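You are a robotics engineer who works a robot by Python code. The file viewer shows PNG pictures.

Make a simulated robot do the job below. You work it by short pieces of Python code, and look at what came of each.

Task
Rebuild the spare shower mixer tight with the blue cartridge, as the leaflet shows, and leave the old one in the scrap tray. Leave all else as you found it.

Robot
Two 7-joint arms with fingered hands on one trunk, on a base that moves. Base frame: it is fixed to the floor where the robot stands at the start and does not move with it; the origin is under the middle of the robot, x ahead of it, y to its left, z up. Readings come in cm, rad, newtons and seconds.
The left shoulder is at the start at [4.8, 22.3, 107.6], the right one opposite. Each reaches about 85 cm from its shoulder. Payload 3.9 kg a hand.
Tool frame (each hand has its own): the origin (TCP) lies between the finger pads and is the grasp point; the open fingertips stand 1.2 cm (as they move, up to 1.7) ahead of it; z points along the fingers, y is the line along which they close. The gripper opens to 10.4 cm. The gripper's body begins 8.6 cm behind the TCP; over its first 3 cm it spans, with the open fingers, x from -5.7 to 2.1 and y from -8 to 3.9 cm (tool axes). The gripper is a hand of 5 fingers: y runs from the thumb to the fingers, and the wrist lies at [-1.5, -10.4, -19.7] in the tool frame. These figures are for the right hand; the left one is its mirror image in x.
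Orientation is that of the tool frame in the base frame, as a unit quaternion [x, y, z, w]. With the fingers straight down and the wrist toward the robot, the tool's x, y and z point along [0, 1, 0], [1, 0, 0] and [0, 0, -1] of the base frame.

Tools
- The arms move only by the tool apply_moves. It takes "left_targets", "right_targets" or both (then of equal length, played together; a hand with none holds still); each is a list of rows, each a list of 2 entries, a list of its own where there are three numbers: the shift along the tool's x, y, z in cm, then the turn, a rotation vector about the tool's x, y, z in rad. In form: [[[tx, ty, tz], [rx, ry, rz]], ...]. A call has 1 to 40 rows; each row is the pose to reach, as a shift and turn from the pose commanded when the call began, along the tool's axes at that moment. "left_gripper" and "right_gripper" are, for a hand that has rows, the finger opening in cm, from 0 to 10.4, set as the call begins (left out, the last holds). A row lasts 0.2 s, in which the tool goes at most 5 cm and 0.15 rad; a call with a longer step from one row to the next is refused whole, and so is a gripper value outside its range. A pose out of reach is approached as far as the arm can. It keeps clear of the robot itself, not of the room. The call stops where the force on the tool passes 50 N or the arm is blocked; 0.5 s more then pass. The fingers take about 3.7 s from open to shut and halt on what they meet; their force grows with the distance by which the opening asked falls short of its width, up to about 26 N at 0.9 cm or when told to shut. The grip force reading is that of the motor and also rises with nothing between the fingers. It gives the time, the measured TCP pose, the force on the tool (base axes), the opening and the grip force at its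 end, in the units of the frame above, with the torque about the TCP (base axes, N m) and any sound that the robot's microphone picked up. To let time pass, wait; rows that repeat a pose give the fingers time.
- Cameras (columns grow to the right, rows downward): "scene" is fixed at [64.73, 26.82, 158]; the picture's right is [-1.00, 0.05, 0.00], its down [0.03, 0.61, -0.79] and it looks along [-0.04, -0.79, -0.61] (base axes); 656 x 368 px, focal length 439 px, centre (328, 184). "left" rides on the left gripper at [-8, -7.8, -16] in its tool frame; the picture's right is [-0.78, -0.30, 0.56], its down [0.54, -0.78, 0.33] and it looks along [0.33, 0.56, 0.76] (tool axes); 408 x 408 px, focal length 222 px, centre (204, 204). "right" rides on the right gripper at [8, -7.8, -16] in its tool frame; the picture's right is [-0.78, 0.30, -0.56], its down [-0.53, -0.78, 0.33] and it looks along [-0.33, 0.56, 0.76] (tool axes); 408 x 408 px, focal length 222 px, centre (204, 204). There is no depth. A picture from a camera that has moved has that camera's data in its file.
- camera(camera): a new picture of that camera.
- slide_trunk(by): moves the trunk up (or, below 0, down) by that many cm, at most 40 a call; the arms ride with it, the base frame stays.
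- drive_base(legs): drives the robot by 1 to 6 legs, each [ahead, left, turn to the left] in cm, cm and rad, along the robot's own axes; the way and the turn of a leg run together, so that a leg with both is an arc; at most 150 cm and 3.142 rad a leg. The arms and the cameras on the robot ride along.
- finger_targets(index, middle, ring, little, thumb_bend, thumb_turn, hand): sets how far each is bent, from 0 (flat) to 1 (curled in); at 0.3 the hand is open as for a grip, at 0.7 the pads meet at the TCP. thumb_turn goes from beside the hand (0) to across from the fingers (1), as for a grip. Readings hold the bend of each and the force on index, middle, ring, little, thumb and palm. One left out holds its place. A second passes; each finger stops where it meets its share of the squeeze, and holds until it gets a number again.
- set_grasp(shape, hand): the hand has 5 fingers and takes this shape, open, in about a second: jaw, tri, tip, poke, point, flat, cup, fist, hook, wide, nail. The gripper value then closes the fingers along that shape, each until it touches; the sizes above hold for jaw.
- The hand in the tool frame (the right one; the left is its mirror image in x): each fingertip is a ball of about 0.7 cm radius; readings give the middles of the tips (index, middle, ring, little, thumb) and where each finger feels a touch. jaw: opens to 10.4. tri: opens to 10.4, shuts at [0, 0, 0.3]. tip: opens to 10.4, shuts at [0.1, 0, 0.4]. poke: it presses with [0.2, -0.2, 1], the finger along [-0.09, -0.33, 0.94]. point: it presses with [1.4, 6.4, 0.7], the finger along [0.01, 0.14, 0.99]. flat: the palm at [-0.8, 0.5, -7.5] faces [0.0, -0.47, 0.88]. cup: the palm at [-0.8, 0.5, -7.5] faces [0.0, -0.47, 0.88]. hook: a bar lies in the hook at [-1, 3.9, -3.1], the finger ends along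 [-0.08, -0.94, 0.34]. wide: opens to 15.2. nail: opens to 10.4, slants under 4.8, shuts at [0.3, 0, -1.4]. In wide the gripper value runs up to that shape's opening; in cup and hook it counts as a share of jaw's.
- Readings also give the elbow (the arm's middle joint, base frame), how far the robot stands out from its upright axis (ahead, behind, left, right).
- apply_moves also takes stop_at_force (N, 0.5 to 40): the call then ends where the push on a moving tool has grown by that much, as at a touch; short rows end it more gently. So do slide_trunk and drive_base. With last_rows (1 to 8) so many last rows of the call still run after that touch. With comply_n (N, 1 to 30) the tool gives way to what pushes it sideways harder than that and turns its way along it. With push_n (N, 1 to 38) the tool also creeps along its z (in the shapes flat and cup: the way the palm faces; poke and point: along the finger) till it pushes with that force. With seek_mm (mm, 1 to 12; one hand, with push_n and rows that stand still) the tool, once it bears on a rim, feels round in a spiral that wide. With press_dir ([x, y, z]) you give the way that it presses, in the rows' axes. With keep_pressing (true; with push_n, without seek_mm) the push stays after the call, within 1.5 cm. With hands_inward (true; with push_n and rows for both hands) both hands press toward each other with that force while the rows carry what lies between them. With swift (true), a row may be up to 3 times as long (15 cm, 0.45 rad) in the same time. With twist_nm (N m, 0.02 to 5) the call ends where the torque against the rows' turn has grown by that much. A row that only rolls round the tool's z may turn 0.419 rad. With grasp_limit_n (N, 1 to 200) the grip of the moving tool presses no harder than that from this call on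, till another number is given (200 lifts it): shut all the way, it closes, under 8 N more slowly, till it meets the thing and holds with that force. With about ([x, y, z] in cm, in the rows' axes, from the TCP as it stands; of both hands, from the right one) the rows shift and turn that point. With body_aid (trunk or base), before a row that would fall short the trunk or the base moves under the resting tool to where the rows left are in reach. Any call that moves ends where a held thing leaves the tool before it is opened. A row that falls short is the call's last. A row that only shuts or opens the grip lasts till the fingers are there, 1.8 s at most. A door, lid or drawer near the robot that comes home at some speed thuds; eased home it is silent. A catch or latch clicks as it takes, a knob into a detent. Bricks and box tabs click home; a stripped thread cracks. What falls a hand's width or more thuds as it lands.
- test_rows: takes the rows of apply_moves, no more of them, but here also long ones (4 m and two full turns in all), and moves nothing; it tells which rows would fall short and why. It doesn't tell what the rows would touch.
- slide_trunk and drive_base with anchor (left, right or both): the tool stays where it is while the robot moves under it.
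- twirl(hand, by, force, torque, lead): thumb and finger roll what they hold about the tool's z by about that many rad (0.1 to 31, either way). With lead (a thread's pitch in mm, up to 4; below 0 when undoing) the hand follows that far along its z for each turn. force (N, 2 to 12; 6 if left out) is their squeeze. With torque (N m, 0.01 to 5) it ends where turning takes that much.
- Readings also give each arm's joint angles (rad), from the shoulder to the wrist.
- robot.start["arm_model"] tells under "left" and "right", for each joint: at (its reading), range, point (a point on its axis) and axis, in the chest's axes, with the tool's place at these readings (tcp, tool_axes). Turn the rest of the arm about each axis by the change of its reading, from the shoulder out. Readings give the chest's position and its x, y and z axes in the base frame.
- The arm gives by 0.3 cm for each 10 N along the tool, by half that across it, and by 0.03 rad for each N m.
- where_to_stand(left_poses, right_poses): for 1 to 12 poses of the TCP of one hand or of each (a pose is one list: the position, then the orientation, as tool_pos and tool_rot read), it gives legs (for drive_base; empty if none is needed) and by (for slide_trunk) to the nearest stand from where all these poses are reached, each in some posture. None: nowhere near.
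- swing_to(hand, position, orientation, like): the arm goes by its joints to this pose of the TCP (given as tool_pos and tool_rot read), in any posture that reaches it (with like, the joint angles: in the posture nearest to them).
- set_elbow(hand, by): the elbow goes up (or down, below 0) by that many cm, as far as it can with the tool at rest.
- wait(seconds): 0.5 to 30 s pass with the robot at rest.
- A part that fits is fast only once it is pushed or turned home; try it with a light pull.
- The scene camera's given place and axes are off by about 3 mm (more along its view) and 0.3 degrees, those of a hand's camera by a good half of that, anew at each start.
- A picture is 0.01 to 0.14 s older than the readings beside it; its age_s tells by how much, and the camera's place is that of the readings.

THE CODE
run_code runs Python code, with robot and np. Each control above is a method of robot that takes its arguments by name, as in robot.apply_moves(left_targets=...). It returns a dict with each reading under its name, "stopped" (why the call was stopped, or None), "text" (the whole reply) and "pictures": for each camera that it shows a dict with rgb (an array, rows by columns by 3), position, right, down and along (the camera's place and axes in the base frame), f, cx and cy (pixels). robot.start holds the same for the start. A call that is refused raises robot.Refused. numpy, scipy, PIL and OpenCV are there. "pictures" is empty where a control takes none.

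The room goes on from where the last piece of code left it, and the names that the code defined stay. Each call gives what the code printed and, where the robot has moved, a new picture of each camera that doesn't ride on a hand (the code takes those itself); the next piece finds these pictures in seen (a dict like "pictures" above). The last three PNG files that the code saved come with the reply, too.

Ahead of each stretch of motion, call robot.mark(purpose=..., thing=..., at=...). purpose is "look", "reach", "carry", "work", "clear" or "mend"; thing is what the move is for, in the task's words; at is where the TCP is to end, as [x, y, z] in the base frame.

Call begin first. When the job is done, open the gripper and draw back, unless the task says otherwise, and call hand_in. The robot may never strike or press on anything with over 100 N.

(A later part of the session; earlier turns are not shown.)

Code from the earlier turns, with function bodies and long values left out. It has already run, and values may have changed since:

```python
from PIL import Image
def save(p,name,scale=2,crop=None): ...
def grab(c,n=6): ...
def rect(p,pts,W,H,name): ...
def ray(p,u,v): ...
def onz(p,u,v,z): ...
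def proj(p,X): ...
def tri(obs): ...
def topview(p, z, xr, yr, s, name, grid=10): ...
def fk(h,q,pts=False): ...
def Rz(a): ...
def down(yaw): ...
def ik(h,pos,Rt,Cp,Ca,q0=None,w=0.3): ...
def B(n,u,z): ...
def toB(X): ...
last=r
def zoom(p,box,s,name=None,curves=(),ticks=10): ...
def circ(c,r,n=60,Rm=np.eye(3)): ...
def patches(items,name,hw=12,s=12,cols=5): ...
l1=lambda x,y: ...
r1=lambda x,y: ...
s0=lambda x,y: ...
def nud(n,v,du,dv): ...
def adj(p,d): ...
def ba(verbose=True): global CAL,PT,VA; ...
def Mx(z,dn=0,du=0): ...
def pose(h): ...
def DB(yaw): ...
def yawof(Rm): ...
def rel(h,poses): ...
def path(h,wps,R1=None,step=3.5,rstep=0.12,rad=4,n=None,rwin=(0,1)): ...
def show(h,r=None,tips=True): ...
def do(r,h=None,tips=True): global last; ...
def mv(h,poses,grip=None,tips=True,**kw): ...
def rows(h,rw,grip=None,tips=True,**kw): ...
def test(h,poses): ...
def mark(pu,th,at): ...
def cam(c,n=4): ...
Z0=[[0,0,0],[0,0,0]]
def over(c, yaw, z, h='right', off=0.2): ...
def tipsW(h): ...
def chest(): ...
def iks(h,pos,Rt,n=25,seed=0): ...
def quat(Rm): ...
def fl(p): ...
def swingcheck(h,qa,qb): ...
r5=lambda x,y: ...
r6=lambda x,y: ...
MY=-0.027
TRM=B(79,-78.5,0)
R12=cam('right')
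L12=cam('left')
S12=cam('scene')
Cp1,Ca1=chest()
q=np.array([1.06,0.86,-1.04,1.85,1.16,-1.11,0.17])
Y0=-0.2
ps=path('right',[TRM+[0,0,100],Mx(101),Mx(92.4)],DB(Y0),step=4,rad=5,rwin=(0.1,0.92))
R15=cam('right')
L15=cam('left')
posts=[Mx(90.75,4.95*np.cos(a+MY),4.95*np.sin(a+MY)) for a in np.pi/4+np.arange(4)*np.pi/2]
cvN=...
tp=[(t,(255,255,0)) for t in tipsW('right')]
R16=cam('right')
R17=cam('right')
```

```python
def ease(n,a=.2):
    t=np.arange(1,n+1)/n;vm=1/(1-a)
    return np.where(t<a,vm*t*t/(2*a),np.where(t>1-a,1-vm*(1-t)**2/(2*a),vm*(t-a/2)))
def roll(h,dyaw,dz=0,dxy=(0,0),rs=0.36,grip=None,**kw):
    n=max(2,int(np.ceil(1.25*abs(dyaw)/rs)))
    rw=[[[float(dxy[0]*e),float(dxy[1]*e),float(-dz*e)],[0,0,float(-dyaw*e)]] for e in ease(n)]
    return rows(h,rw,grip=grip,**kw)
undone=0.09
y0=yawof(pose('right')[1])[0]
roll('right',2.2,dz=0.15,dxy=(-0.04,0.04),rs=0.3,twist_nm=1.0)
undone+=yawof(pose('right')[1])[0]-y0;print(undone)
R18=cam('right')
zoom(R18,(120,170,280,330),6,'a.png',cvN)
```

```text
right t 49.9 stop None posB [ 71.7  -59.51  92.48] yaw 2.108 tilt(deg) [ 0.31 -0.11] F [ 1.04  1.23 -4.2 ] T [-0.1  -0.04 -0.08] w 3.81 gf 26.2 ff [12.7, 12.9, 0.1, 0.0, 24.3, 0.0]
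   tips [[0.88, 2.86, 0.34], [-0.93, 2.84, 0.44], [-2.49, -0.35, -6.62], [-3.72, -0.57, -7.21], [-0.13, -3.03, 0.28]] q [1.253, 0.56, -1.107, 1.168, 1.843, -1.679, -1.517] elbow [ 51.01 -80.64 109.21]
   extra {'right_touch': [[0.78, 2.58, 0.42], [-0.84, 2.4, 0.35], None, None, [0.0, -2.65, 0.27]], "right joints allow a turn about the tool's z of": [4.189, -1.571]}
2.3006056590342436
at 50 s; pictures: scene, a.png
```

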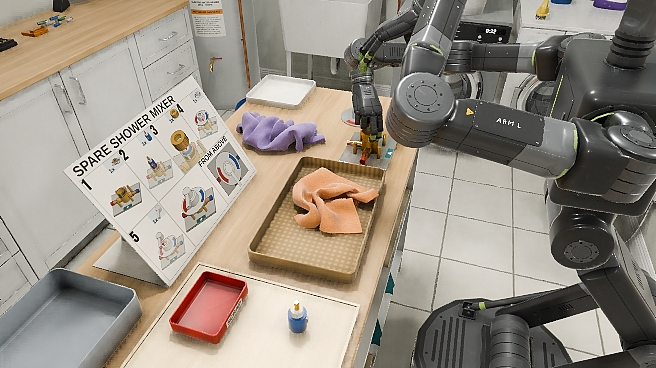

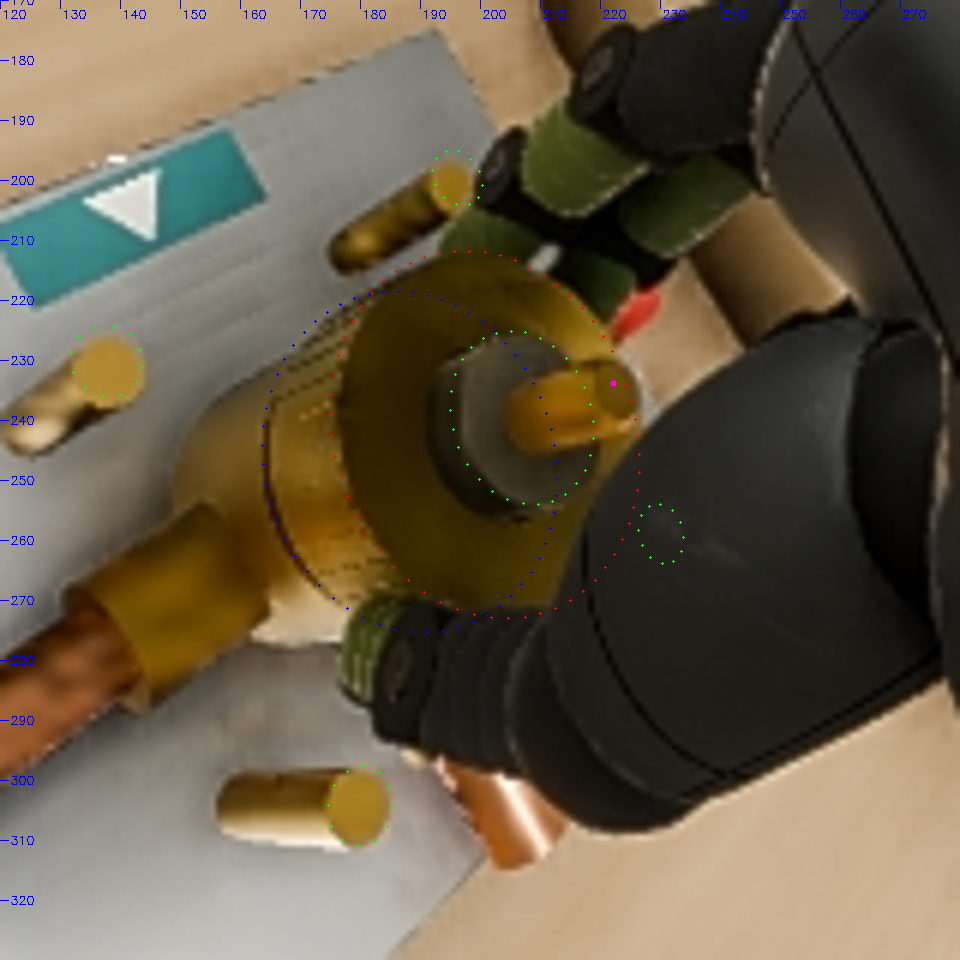

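```python
AX=Mx(0,0.02,-0.08)
def back(h,yaw,z,grip=None,gain=0.6):
    p,Rm=pose(h);y=yawof(Rm)[0]
    d=Rm.T@np.r_[(AX-p)[:2],0]*gain
    return roll(h,yaw-y,dz=z-p[2],dxy=d[:2],rs=0.40,grip=grip,tips=False)
zz=92.42;strokes=[]
for i in range(3):
    mark('work','mixer nut',Mx(zz+0.2))
    rows('right',[Z0],grip=6.0,tips=False)
    back('right',-0.25,zz)
    rows('right',[Z0],grip=0,tips=False)
    y0=yawof(pose('right')[1])[0]
    r=roll('right',2.4,dz=0.22,rs=0.34,twist_nm=1.0,tips=False)
    undone+=yawof(pose('right')[1])[0]-y0;print('undone',undone)
    strokes.append(cam('right'))
    zz+=0.07
    if r['stopped'] or r['right_wrist_force'][2]>-2.5 or 'heard' in r: break
Image.fromarray(np.hstack([zoom(p,(140,195,240,295),5,None,cvN) for p in strokes])).save('a.png')
```

```text
right t 51.5 stop None posB [ 71.72 -59.52  92.6 ] yaw 2.106 tilt(deg) [0.36 0.04] F [-0.54 -0.84 -0.2 ] T [-0.02 -0.01 -0.01] w 6.13 gf 0.0 ff [0.0, 0.0, 0.0, 0.0, 0.0, 0.0]
   extra {'left_mean force': [-0.02, 0.02, 0.2], 'right_mean force': [0.28, 0.38, -1.42], "right joints allow a turn about the tool's z of": [4.189, -1.571]}
right t 53.8 stop None posB [ 71.6  -59.48  92.35] yaw -0.255 tilt(deg) [0.08 0.08] F [ 0.2   0.61 -1.3 ] T [ 0.04 -0.01 -0.01] w 6.13 gf 0.0 ff [0.0, 0.0, 0.0, 0.0, 0.0, 0.0]
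   extra {"right joints allow a turn about the tool's z of": [1.745, -4.014]}
right t 55.3 stop None posB [ 71.64 -59.52  92.35] yaw -0.255 tilt(deg) [0.15 0.17] F [ 0.69 -0.71  1.  ] T [-0.   -0.05  0.03] w 3.96 gf 26.6 ff [13.0, 13.7, 0.1, 0.0, 24.1, 0.1]
   extra {'left_mean force': [-0.13, 0.06, 0.04], 'right_mean force': [0.82, -0.89, 0.04], 'right_touch': [[0.81, 2.57, 0.45], [-0.77, 2.52, 0.32], None, None, [0.2, -2.55, 0.25]], "right joints allow a turn about the tool's z of": [1.745, -4.014]}
right t 57.5 stop None posB [ 71.63 -59.46  92.44] yaw 2.148 tilt(deg) [0.26 0.26] F [ 2.25 -0.03 -3.7 ] T [-0.12 -0.08 -0.04] w 3.91 gf 26.0 ff [11.9, 12.8, 0.0, 0.1, 25.4, 0.0]
   extra {'right_touch': [[0.81, 2.39, 0.39], [-0.83, 2.34, 0.41], None, None, [-0.01, -2.52, 0.33]], "right joints allow a turn about the tool's z of": [4.189, -1.571]}
undone 4.703731510264216
right t 59.5 stop None posB [ 71.6  -59.47  92.48] yaw 2.148 tilt(deg) [0.26 0.26] F [ 0.54 -1.19  0.4 ] T [-0.02 -0.02 -0.01] w 6.09 gf 0.0 ff [0.0, 0.0, 0.1, 0.0, 0.0, 0.1]
   extra {'left_mean force': [-0.01, -0.03, 0.01], 'right_mean force': [0.32, 0.35, -0.43], "right joints allow a turn about the tool's z of": [4.189, -1.571]}
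right t 61.6 stop None posB [ 71.73 -59.54  92.65] yaw -0.250 tilt(deg) [ 0.17 -0.15] F [-0.13 -1.11  0.5 ] T [-0.02 -0.02  0.  ] w 6.08 gf 0.0 ff [0.0, 0.0, 0.1, 0.0, 0.0, 0.0]
   extra {"right joints allow a turn about the tool's z of": [1.745, -4.014]}
right t 63.2 stop None posB [ 71.64 -59.44  92.51] yaw -0.245 tilt(deg) [0.08 0.09] F [ 0.74 -0.26  0.3 ] T [ 0.    0.   -0.02] w 4.0 gf 26.2 ff [12.5, 12.9, 0.0, 0.1, 23.6, 0.1]
   extra {'left_mean force': [0.0, 0.09, 0.1], 'right_mean force': [0.59, -0.57, 0.26], 'right_touch': [[0.9, 2.4, 0.44], [-0.8, 2.39, 0.39], None, None, [0.12, -2.58, 0.33]], "right joints allow a turn about the tool's z of": [1.745, -4.014]}
right t 65.5 stop None posB [ 71.58 -59.55  92.73] yaw 2.148 tilt(deg) [0.26 0.26] F [ 0.74  0.59 -2.8 ] T [-0.05  0.02 -0.06] w 3.91 gf 25.5 ff [12.2, 12.3, 0.1, 0.0, 24.0, 0.0]
   extra {'right_touch': [[0.86, 2.4, 0.41], [-0.88, 2.4, 0.36], None, None, [-0.03, -2.67, 0.21]], "right joints allow a turn about the tool's z of": [4.189, -1.571]}
undone 7.096983389220556
right t 67.0 stop None posB [ 71.64 -59.48  92.77] yaw 2.146 tilt(deg) [0.26 0.26] F [ 0.05 -0.73 -0.5 ] T [0.01 0.01 0.03] w 6.1 gf 0.1 ff [0.0, 0.0, 0.0, 0.0, 0.0, 0.0]
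   extra {'left_mean force': [-0.24, 0.22, 0.16], 'right_mean force': [0.32, 0.19, -0.59], "right joints allow a turn about the tool's z of": [4.189, -1.571]}
right t 69.2 stop None posB [ 71.55 -59.53  92.69] yaw -0.243 tilt(deg) [ 0.26 -0.23] F [ 0.2  -0.25  0.3 ] T [0.   0.   0.04] w 6.1 gf 0.1 ff [0.1, 0.0, 0.0, 0.0, 0.1, 0.1]
   extra {"right joints allow a turn about the tool's z of": [1.745, -4.014]}
right t 70.8 stop None posB [ 71.57 -59.53  92.65] yaw -0.246 tilt(deg) [0.08 0.09] F [-0.72 -1.22  0.  ] T [-0.04 -0.04  0.02] w 3.93 gf 26.3 ff [12.2, 13.7, 0.1, 0.0, 25.0, 0.0]
   extra {'left_mean force': [0.02, -0.02, 0.08], 'right_mean force': [0.44, -0.19, 0.28], 'right_touch': [[0.79, 2.48, 0.38], [-0.79, 2.42, 0.39], None, None, [-0.01, -2.62, 0.31]], "right joints allow a turn about the tool's z of": [1.745, -4.014]}
right t 73.1 stop None posB [ 71.78 -59.4   92.69] yaw 2.154 tilt(deg) [ 0.31 -0.1 ] F [ 1.58  1.22 -4.5 ] T [ 0.   -0.01 -0.01] w 3.84 gf 26.2 ff [11.8, 13.6, 0.0, 0.1, 24.9, 0.1]
   extra {'right_touch': [[0.98, 2.39, 0.35], [-0.73, 2.37, 0.39], None, None, [-0.11, -2.58, 0.24]], "right joints allow a turn about the tool's z of": [4.189, -1.571]}
undone 9.497362647218134
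at 73 s; pictures: scene, a.png
```

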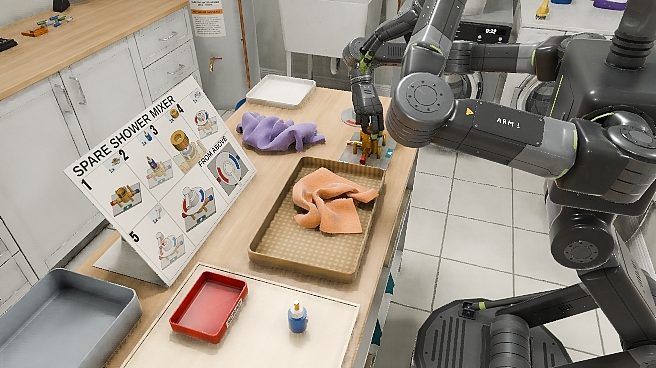

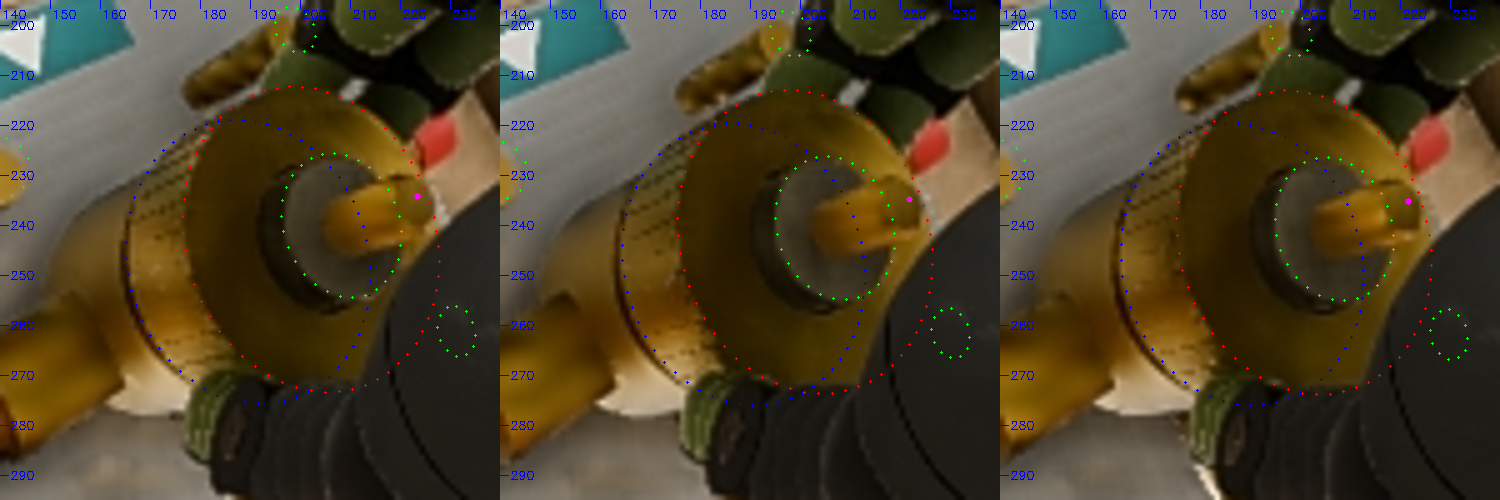

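```python
for i in range(4):
    mark('work','mixer nut',Mx(zz+0.2))
    rows('right',[Z0],grip=6.0,tips=False)
    back('right',-0.25,zz-0.05)
    rows('right',[Z0],grip=0,tips=False)
    y0=yawof(pose('right')[1])[0];zgrip=pose('right')[0][2]
    r=roll('right',2.4,dz=0.26,rs=0.34,twist_nm=1.0,tips=False)
    undone+=yawof(pose('right')[1])[0]-y0;print('undone',undone)
    strokes.append(cam('right'))
    zz+=0.06
    if r['stopped'] or r['right_wrist_force'][2]>-2.5 or 'heard' in r: break
Image.fromarray(np.hstack([zoom(p,(140,195,240,295),5,None,cvN) for p in strokes[-3:]])).save('a.png')
```

```text
right t 75.5 stop None posB [ 71.76 -59.44  92.66] yaw 2.154 tilt(deg) [0.36 0.05] F [-0.3   0.53 -0.2 ] T [-0.03  0.01 -0.02] w 6.13 gf 0.1 ff [0.1, 0.0, 0.0, 0.0, 0.0, 0.0]
   extra {'left_mean force': [0.21, 0.08, -0.15], 'right_mean force': [0.61, 0.37, -0.18], "right joints allow a turn about the tool's z of": [4.189, -1.571]}
right t 77.7 stop None posB [ 71.69 -59.49  92.79] yaw -0.250 tilt(deg) [ 0.34 -0.31] F [ 0.38  0.99 -0.3 ] T [ 0.01  0.05 -0.04] w 6.05 gf 0.0 ff [0.0, 0.1, 0.1, 0.0, 0.0, 0.0]
   extra {"right joints allow a turn about the tool's z of": [1.745, -4.014]}
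right t 79.2 stop None posB [ 71.7  -59.46  92.75] yaw -0.248 tilt(deg) [ 0.25 -0.07] F [0.13 0.79 0.4 ] T [-0.02  0.02 -0.01] w 4.05 gf 26.0 ff [12.9, 12.6, 0.0, 0.1, 25.7, 0.0]
   extra {'left_mean force': [-0.09, 0.02, -0.14], 'right_mean force': [0.24, -0.01, 0.0], 'right_touch': [[0.8, 2.53, 0.38], [-0.77, 2.48, 0.37], None, None, [0.04, -2.46, 0.27]], "right joints allow a turn about the tool's z of": [1.745, -4.014]}
right t 81.5 stop None posB [ 71.73 -59.5   92.84] yaw 2.156 tilt(deg) [-0.    0.26] F [ 2.71  0.46 -4.7 ] T [-0.01 -0.05 -0.04] w 3.93 gf 26.1 ff [11.8, 12.7, 0.0, 0.1, 25.4, 0.0]
   extra {'right_touch': [[0.62, 2.48, 0.43], [-0.92, 2.48, 0.3], None, None, [-0.1, -2.52, 0.3]], "right joints allow a turn about the tool's z of": [4.189, -1.571]}
undone 11.901491484007078
right t 83.4 stop None posB [ 71.6  -59.65  92.82] yaw 2.156 tilt(deg) [0.1  0.31] F [ 0.86 -0.32  0.4 ] T [ 0.02  0.01 -0.02] w 6.08 gf 0.0 ff [0.1, 0.1, 0.0, 0.1, 0.0, 0.0]
   extra {'left_mean force': [0.02, 0.24, 0.28], 'right_mean force': [0.61, 0.22, -0.77], "right joints allow a turn about the tool's z of": [4.189, -1.571]}
right t 85.6 stop None posB [ 71.57 -59.53  92.89] yaw -0.257 tilt(deg) [ 0.08 -0.08] F [ 0.63  0.02 -0.5 ] T [-0.03 -0.02 -0.01] w 6.04 gf 0.0 ff [0.0, 0.1, 0.0, 0.0, 0.1, 0.0]
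   extra {"right joints allow a turn about the tool's z of": [1.745, -4.014]}
right t 87.2 stop None posB [ 71.59 -59.51  92.84] yaw -0.257 tilt(deg) [-0.08  0.08] F [ 0.8  -0.45 -0.6 ] T [ 0.02  0.01 -0.03] w 3.99 gf 25.6 ff [12.2, 12.6, 0.0, 0.0, 24.3, 0.1]
   extra {'left_mean force': [0.17, 0.05, 0.17], 'right_mean force': [0.41, -0.16, 0.16], 'right_touch': [[0.78, 2.54, 0.4], [-0.73, 2.53, 0.37], None, None, [0.01, -2.52, 0.28]], "right joints allow a turn about the tool's z of": [1.745, -4.014]}
right t 89.5 stop None posB [ 71.61 -59.56  92.93] yaw 2.144 tilt(deg) [0.05 0.41] F [ 2.76 -1.44 -4.2 ] T [-0.13 -0.11 -0.02] w 3.88 gf 26.2 ff [11.3, 12.5, 0.0, 0.1, 26.6, 0.0]
   extra {'right_touch': [[0.75, 2.38, 0.33], [-0.67, 2.49, 0.43], None, None, [-0.1, -2.56, 0.26]], "right joints allow a turn about the tool's z of": [4.189, -1.571]}
undone 14.302406898890101
right t 91.4 stop None posB [ 71.63 -59.54  92.97] yaw 2.144 tilt(deg) [0.05 0.41] F [-0.69  0.71 -0.4 ] T [-0.01  0.01 -0.01] w 5.97 gf 0.1 ff [0.0, 0.0, 0.1, 0.0, 0.0, 0.1]
   extra {'left_mean force': [-0.18, 0.02, 0.11], 'right_mean force': [0.49, -0.89, -0.95], "right joints allow a turn about the tool's z of": [4.189, -1.571]}
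right t 93.6 stop None posB [ 71.61 -59.27  92.77] yaw -0.257 tilt(deg) [0.16 0.01] F [ 1.01  1.01 -0.8 ] T [ 0.03  0.01 -0.02] w 5.96 gf 0.0 ff [0.0, 0.0, 0.1, 0.1, 0.0, 0.1]
   extra {"right joints allow a turn about the tool's z of": [1.745, -4.014]}
right t 95.2 stop None posB [ 71.58 -59.31  92.74] yaw -0.250 tilt(deg) [-0.09  0.24] F [ 0.52 -0.55  0.6 ] T [0.   0.02 0.  ] w 3.99 gf 25.8 ff [12.0, 12.8, 0.1, 0.1, 24.2, 0.0]
   extra {'left_mean force': [0.11, 0.07, 0.13], 'right_mean force': [0.4, -0.03, 0.25], 'right_touch': [[0.8, 2.44, 0.42], [-0.73, 2.61, 0.36], None, None, [-0.03, -2.54, 0.3]], "right joints allow a turn about the tool's z of": [1.745, -4.014]}
right t 97.4 stop None posB [ 71.59 -59.49  92.74] yaw 2.150 tilt(deg) [0.56 0.15] F [ 0.62 -1.69 -3.2 ] T [-0.13 -0.09 -0.03] w 3.96 gf 25.8 ff [12.2, 12.5, 0.0, 0.1, 25.9, 0.1]
   extra {'right_touch': [[0.65, 2.36, 0.41], [-0.73, 2.49, 0.42], None, None, [0.04, -2.56, 0.38]], "right joints allow a turn about the tool's z of": [4.189, -1.571]}
undone 16.703305417936484
right t 99.4 stop None posB [ 71.58 -59.52  92.7 ] yaw 2.150 tilt(deg) [0.36 0.31] F [-0.13  0.06 -0.4 ] T [ 0.   -0.03 -0.01] w 6.08 gf 0.0 ff [0.1, 0.1, 0.0, 0.0, 0.0, 0.0]
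   extra {'left_mean force': [-0.2, -0.22, 0.28], 'right_mean force': [-0.33, -0.02, -0.16], "right joints allow a turn about the tool's z of": [4.189, -1.571]}
right t 101.4 stop None posB [ 71.75 -59.38  93.13] yaw -0.250 tilt(deg) [0.16 0.01] F [-0.04 -0.76  0.2 ] T [ 0.01  0.03 -0.02] w 6.08 gf 0.0 ff [0.0, 0.1, 0.0, 0.0, 0.0, 0.0]
   extra {"right joints allow a turn about the tool's z of": [1.745, -4.014]}
right t 103.0 stop None posB [ 71.75 -59.41  93.09] yaw -0.248 tilt(deg) [-0.09  0.24] F [-0.48  0.14  0.7 ] T [ 0.06 -0.01 -0.01] w 3.93 gf 26.4 ff [12.0, 13.0, 0.0, 0.0, 24.5, 0.1]
   extra {'left_mean force': [0.09, -0.12, -0.04], 'right_mean force': [0.37, -0.08, 0.06], 'right_touch': [[0.82, 2.32, 0.43], [-0.73, 2.53, 0.36], None, None, [0.01, -2.51, 0.27]], "right joints allow a turn about the tool's z of": [1.745, -4.014]}
right t 105.2 stop None posB [ 71.73 -59.43  93.17] yaw 2.146 tilt(deg) [0.36 0.31] F [ 0.14 -3.57 -4.7 ] T [-0.16 -0.1  -0.01] w 3.8 gf 26.0 ff [12.1, 12.0, 0.0, 0.0, 26.4, 0.0]
   extra {'right_touch': [[0.77, 2.43, 0.37], [-0.76, 2.36, 0.44], None, None, [0.04, -2.54, 0.32]], "right joints allow a turn about the tool's z of": [4.189, -1.571]}
undone 19.097282971470875
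at 105 s; pictures: scene, a.png
```

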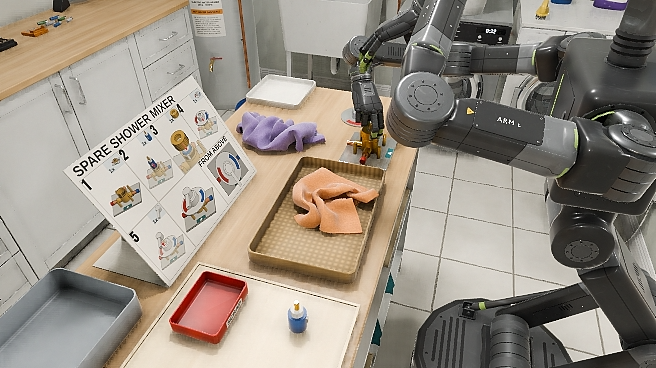

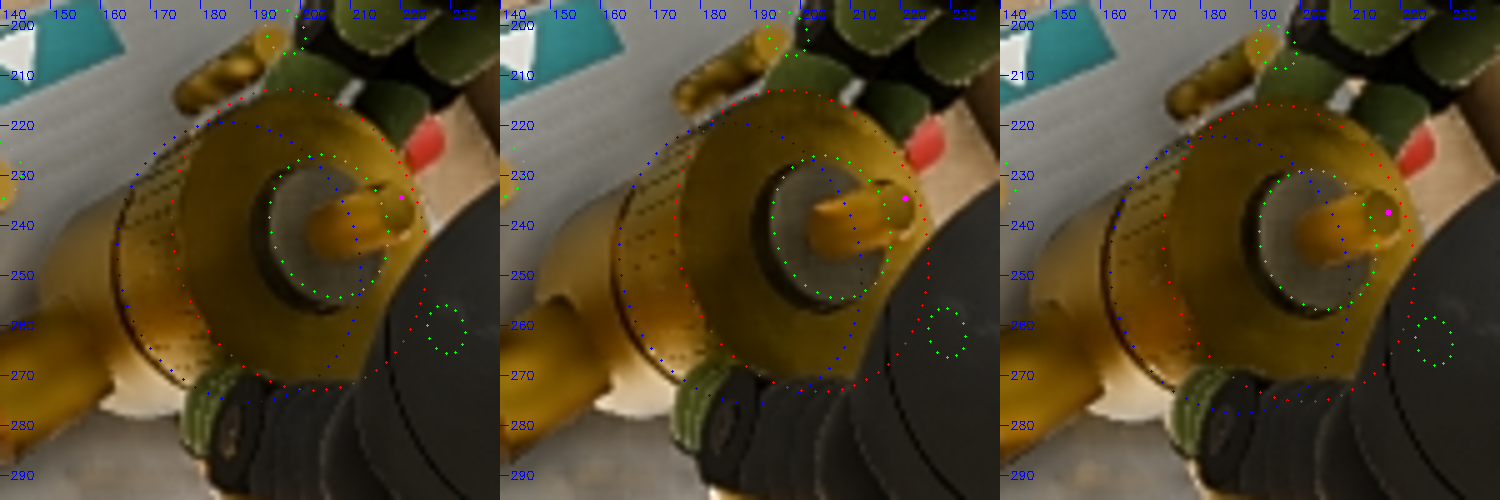

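```python
S19=cam('scene',8);L19=cam('left',8);R19=cam('right',8)
def bright(p,g=0.55):
    q=dict(p);q['rgb']=(255*(p['rgb']/255.)**g).astype(np.uint8);return q
Image.fromarray(np.hstack([zoom(p,(350,115,395,165),16,None) for p in [S12,S19]])).save('a.png')
Image.fromarray(np.hstack([zoom(p,(315,175,375,235),12,None) for p in [L12,L19]])).save('b.png')
Image.fromarray(np.hstack([zoom(bright(p),(145,200,235,290),8,None) for p in [R18,R19]])).save('c.png')
```

```text
at 105 s; pictures: a.png, b.png, c.png
```

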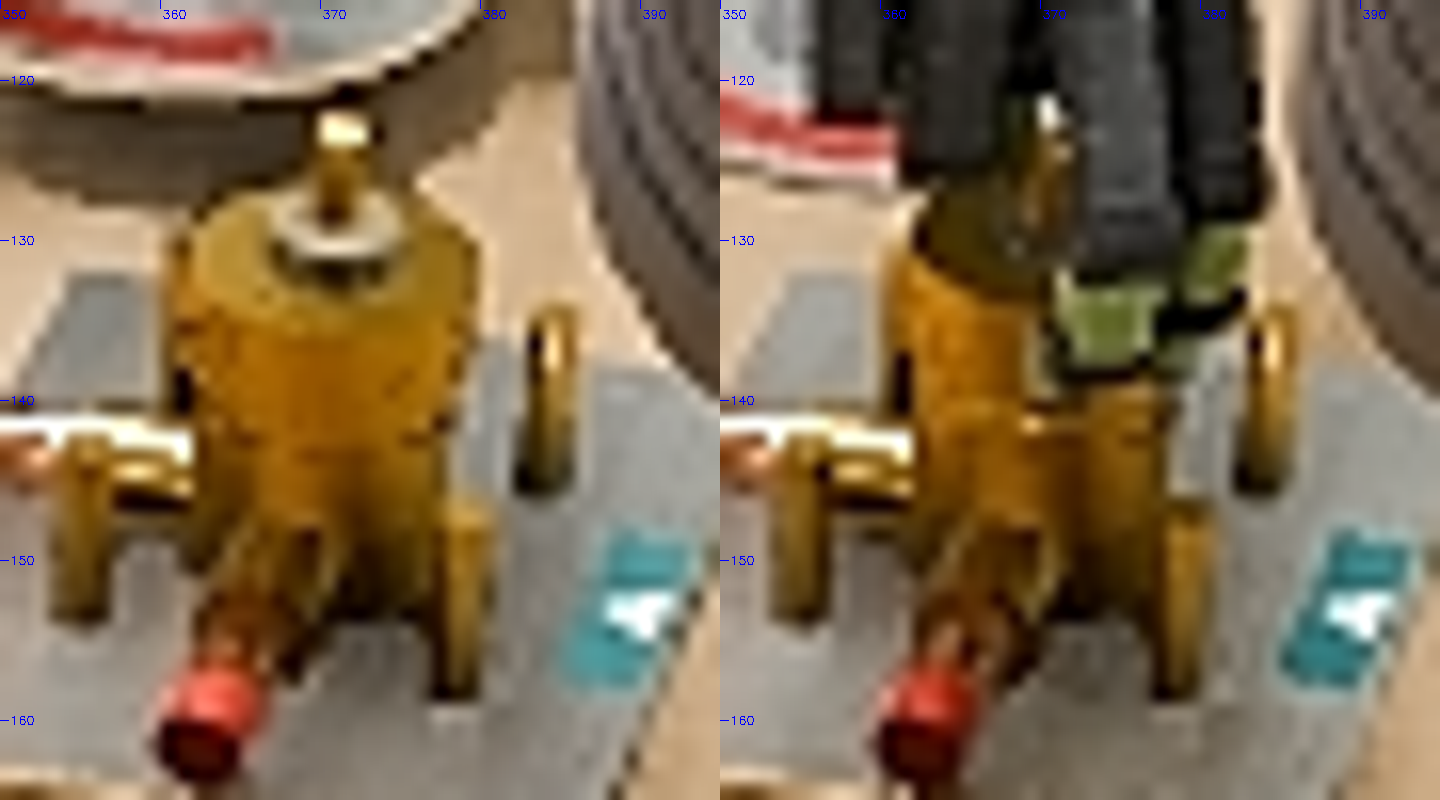

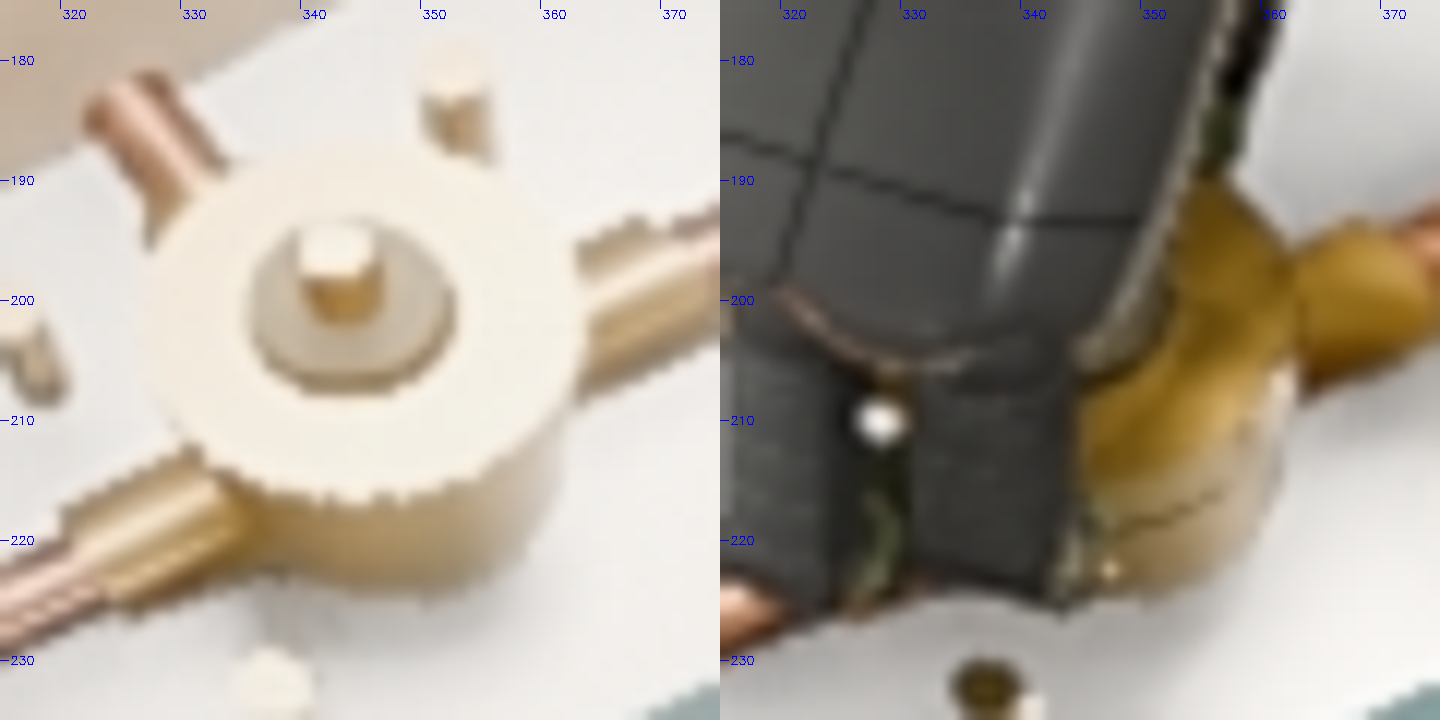

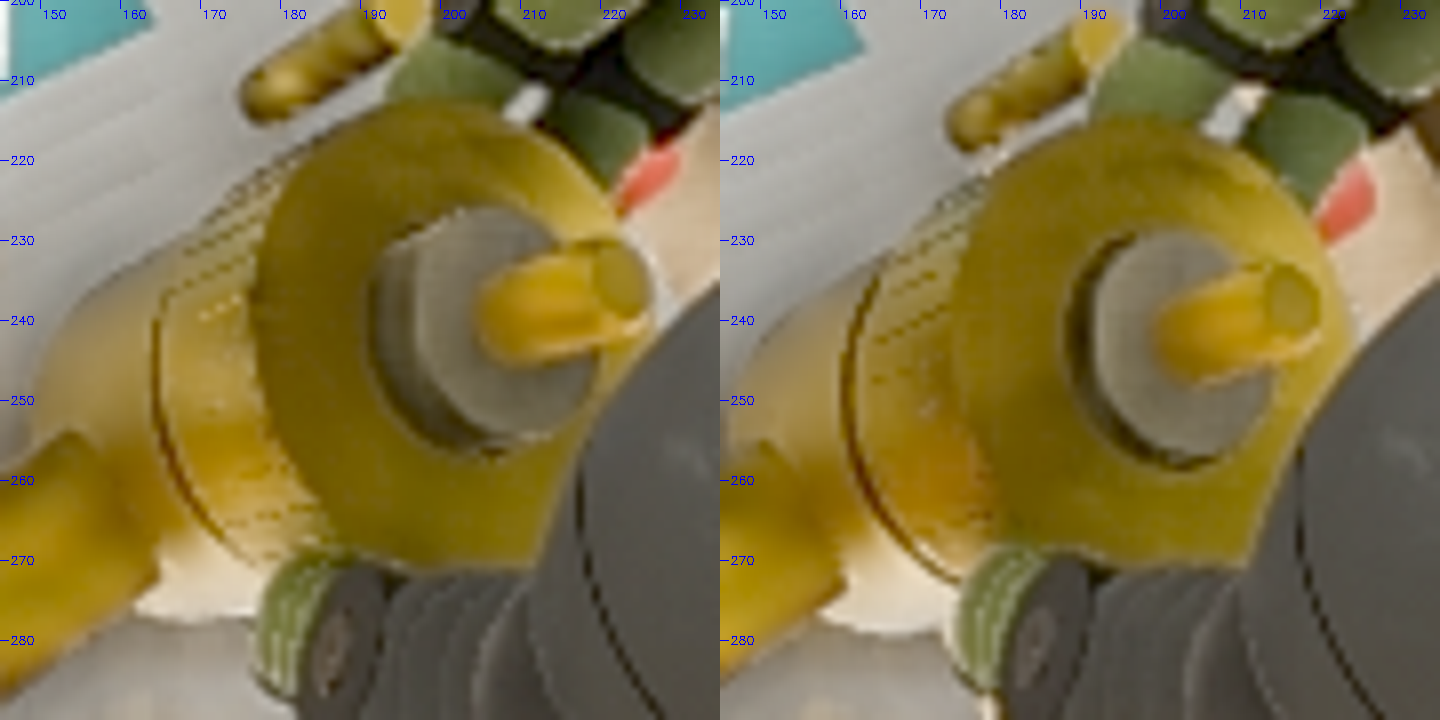

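```python
allp=[R17,R18]+strokes
o=[zoom(bright(p),(155,228,225,256),10,None) for p in allp]
o.append(np.zeros_like(o[0]))
Image.fromarray(np.hstack([np.vstack(o[:5]),np.vstack(o[5:10])])).save('a.png')
```

```text
at 105 s; pictures: a.png
```

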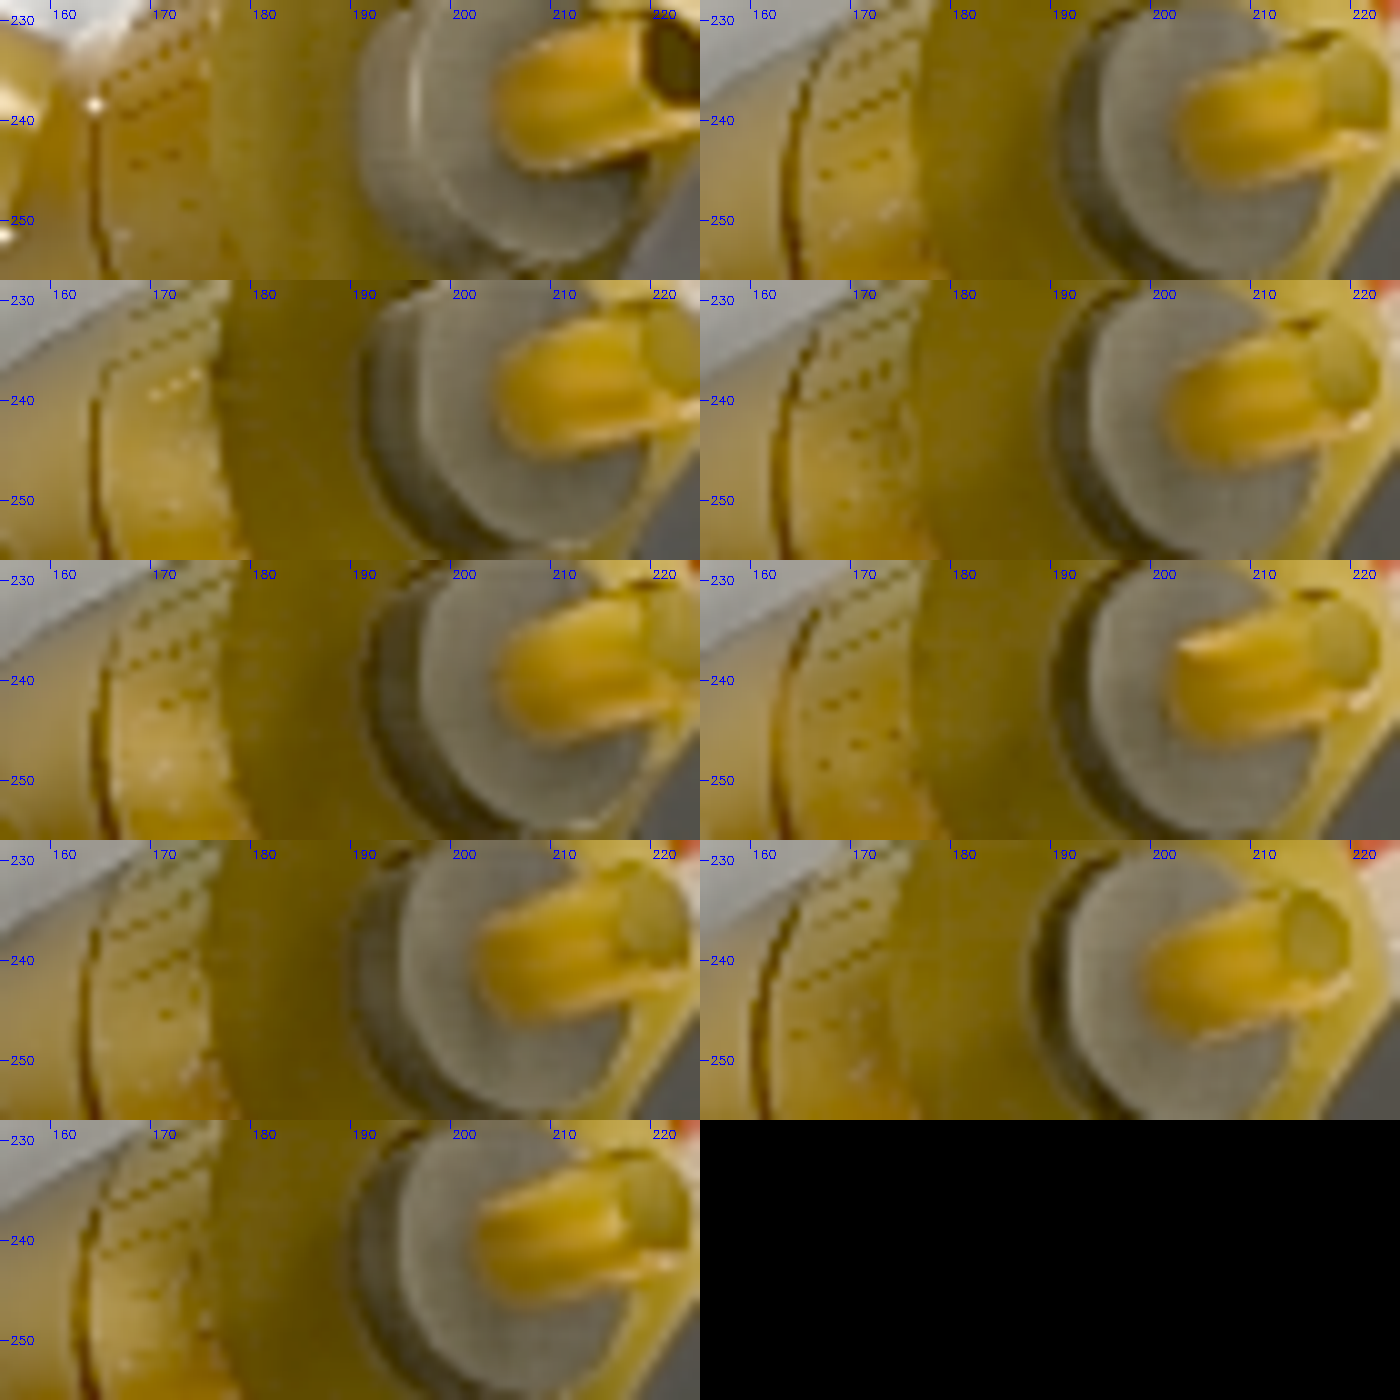

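```python
zz=92.75
def brief(tag):
    p,Rm=pose('right');print(tag,last['stopped'],toB(p),'yaw %.2f'%yawof(Rm)[0],'F',toB(np.array(last['right_wrist_force'])),'Tz',last['right_torque'][2],'w',last['right_width'],last.get('heard'))
import io,contextlib
def quiet(f,*a,**k):
    with contextlib.redirect_stdout(io.StringIO()): return f(*a,**k)
def undo_strokes(N):
    global undone,zz,zgrip
    for i in range(N):
        mark('work','mixer nut',Mx(zz+0.2))
        quiet(rows,'right',[Z0],grip=5.8)
        r=quiet(back,'right',-0.35,zz-0.08);brief('back')
        if r['stopped']: break
        quiet(rows,'right',[Z0],grip=0)
        y0=yawof(pose('right')[1])[0];zgrip=pose('right')[0][2]
        r=quiet(roll,'right',2.85,dz=0.28,rs=0.38,twist_nm=1.0);brief('turn')
        undone+=yawof(pose('right')[1])[0]-y0;print('undone',undone)
        strokes.append(cam('right'))
        zz+=0.05
        if r['stopped'] or r['right_wrist_force'][2]>-2.5 or 'heard' in r: break
undo_strokes(4)
Image.fromarray(np.hstack([zoom(bright(p),(140,195,240,295),5,None) for p in strokes[-3:]])).save('a.png')
```

```text
back None [ 71.68 -59.17  92.8 ] yaw -0.35 F [ 0.54 -0.02  0.4 ] Tz 0.01 w 5.94 None
turn None [ 71.57 -59.58  92.85] yaw 2.50 F [-3.09 -3.48 -3.9 ] Tz -0.05 w 3.76 None
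undone 21.936620237422055
back None [ 71.87 -59.29  93.19] yaw -0.35 F [-0.32  1.16 -0.7 ] Tz -0.02 w 5.92 None
turn None [ 71.68 -59.57  93.2 ] yaw 2.50 F [-6.77 -5.35 -1.5 ] Tz -0.04 w 3.81 None
undone 24.774020023356872
at 122 s; pictures: scene, a.png
```

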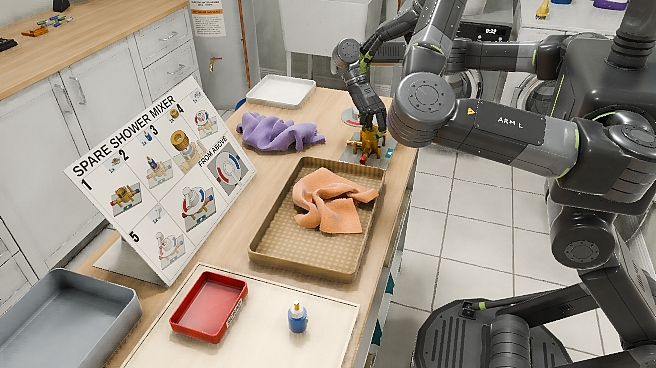

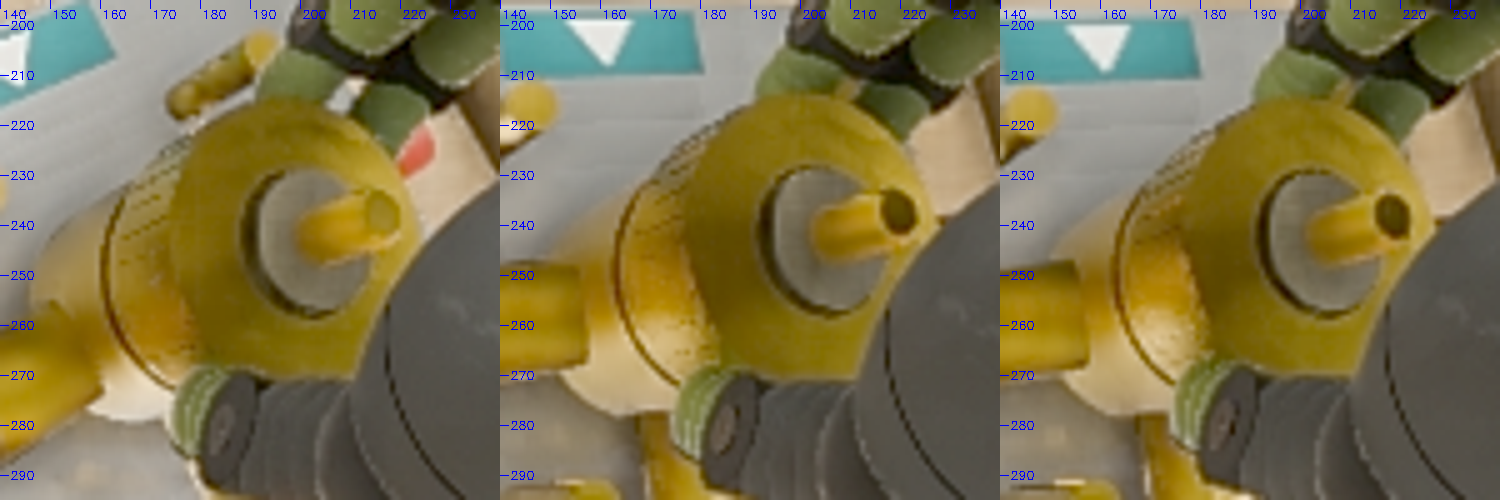

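```python
def shift(h,d,n=2,grip=None,**kw):
    Rm=pose(h)[1];dt=Rm.T@d
    return rows(h,[[fl(dt*(i+1)/n),[0,0,0]] for i in range(n)],grip=grip,**kw)
shift('right',B(-0.25,-0.18,0.15),n=2,stop_at_force=15)
R20=cam('right');zoom(bright(R20),(140,195,240,295),7,'a.png');
```

```text
right t 123.0 stop None posB [ 71.46 -59.78  93.26] yaw 2.496 tilt(deg) [-0.09  0.5 ] F [-3.59 -4.72 -4.6 ] T [ 0.03  0.02 -0.03] w 3.8 gf 25.8 ff [13.6, 15.0, 0.1, 0.0, 25.9, 0.0]
   tips [[1.01, 2.69, 0.41], [-0.79, 2.92, 0.44], [-2.51, -0.39, -6.45], [-3.67, -0.61, -7.05], [-0.04, -2.95, 0.22]] q [1.353, 0.445, -1.229, 0.993, 1.869, -1.883, -1.876] elbow [ 53.22 -77.12 111.84]
   extra {'right_touch': [[0.86, 2.41, 0.43], [-0.84, 2.52, 0.48], None, None, [-0.07, -2.49, 0.31]], "right joints allow a turn about the tool's z of": [4.538, -1.222]}
at 123 s; pictures: scene, a.png
```

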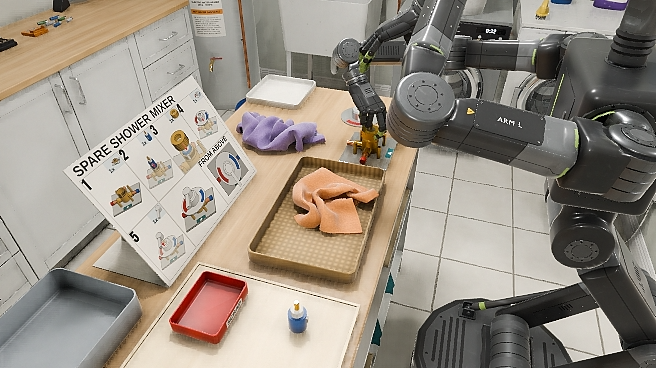

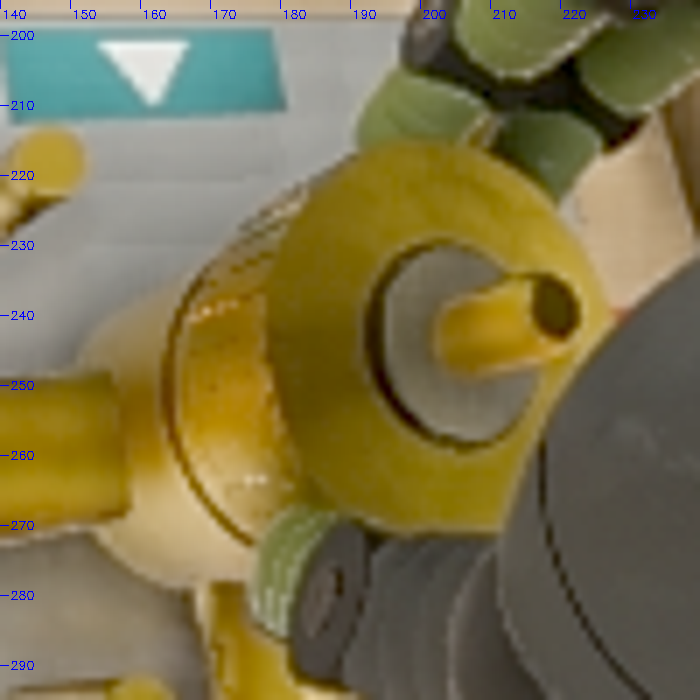

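```python
def undo_strokes(N,first=-0.23):
    global undone,zz,zgrip
    for i in range(N):
        mark('work','mixer nut',Mx(zz+0.2))
        quiet(rows,'right',[Z0],grip=5.8)
        r=quiet(roll,'right',-2.8,dz=first if i==0 else -0.23,rs=0.40);brief('back')
        if r['stopped']: break
        quiet(rows,'right',[Z0],grip=0)
        y0=yawof(pose('right')[1])[0];zgrip=pose('right')[0][2]
        r=quiet(roll,'right',2.8,dz=0.28,rs=0.40,twist_nm=1.0);brief('turn')
        undone+=yawof(pose('right')[1])[0]-y0;print('undone',undone)
        strokes.append(cam('right'))
        zz+=0.05
        if r['stopped'] or r['right_wrist_force'][2]>-2.5 or 'heard' in r: break
undo_strokes(4,first=-0.7)
Image.fromarray(np.hstack([zoom(bright(p),(140,195,240,295),5,None) for p in strokes[-3:]])).save('a.png')
```

```text
back None [ 71.54 -59.51  92.88] yaw -0.30 F [-0.22  0.03 -0.2 ] Tz -0.01 w 5.82 None
turn None [ 71.59 -59.43  93.02] yaw 2.50 F [ 4.82 -1.54 -1.1 ] Tz -0.02 w 3.82 None
undone 27.575626534191517
at 132 s; pictures: scene, a.png
```

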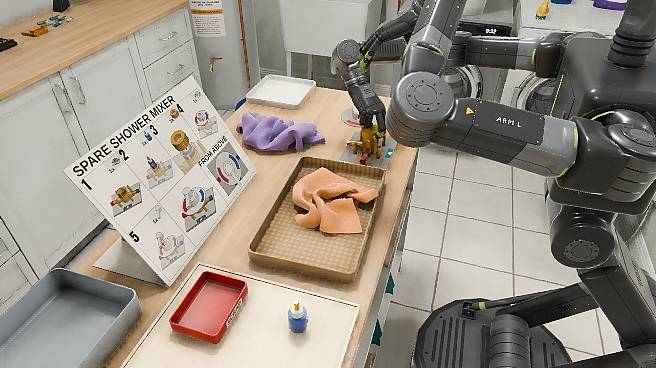

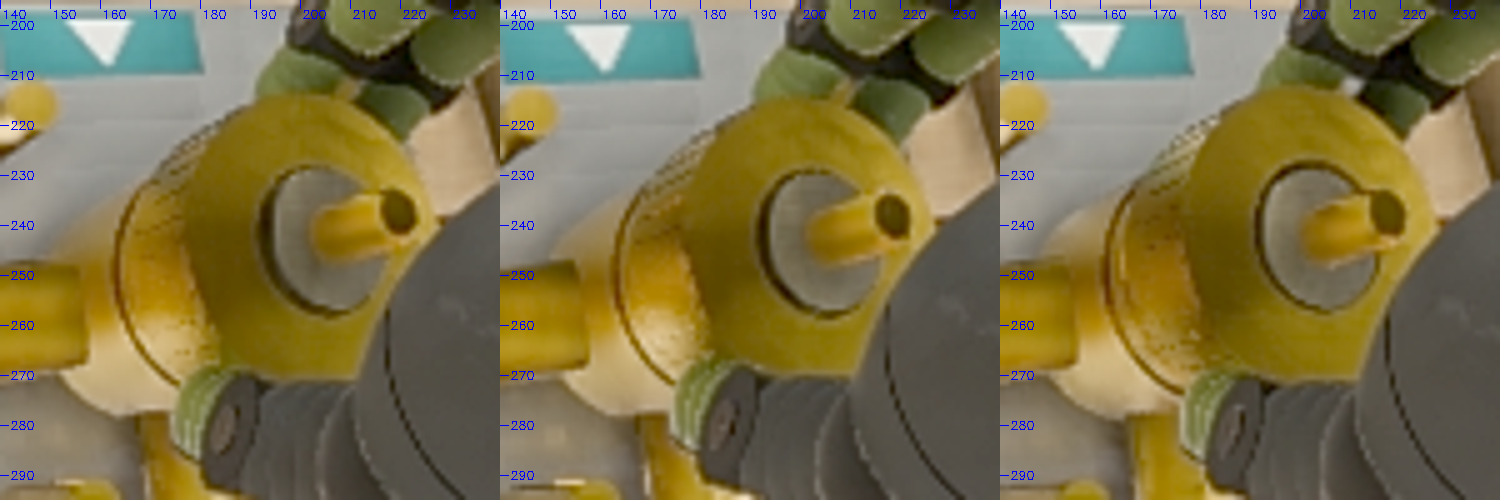

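```python
F_nut=pose('right')
mark('carry','mixer nut',Mx(100))
Rm=pose('right')[1]
rows('right',[[fl(Rm.T@B(0.12,-0.04,z)),[0,0,0]] for z in [0.15,0.4,0.8,1.3]],stop_at_force=7)
R21=cam('right');zoom(bright(R21),(130,185,250,305),7,'a.png');
```

```text
right t 133.2 stop None posB [ 71.75 -59.51  94.45] yaw 2.502 tilt(deg) [0.14 0.39] F [ 1.04 -0.79 -1.3 ] T [ 0.01 -0.02 -0.03] w 3.82 gf 26.0 ff [12.6, 10.7, 0.0, 0.1, 23.7, 0.0]
   tips [[1.0, 2.88, 0.42], [-1.03, 2.78, 0.39], [-2.48, -0.41, -6.54], [-3.75, -0.57, -6.98], [0.11, -3.0, 0.31]] q [1.408, 0.45, -1.307, 0.988, 1.943, -1.862, -1.885] elbow [ 53.51 -77.4  113.35]
   extra {'right_touch': [[0.85, 2.49, 0.41], [-0.8, 2.46, 0.47], None, None, [-0.03, -2.54, 0.24]], "right joints allow a turn about the tool's z of": [4.538, -1.222]}
at 133 s; pictures: scene, a.png
```

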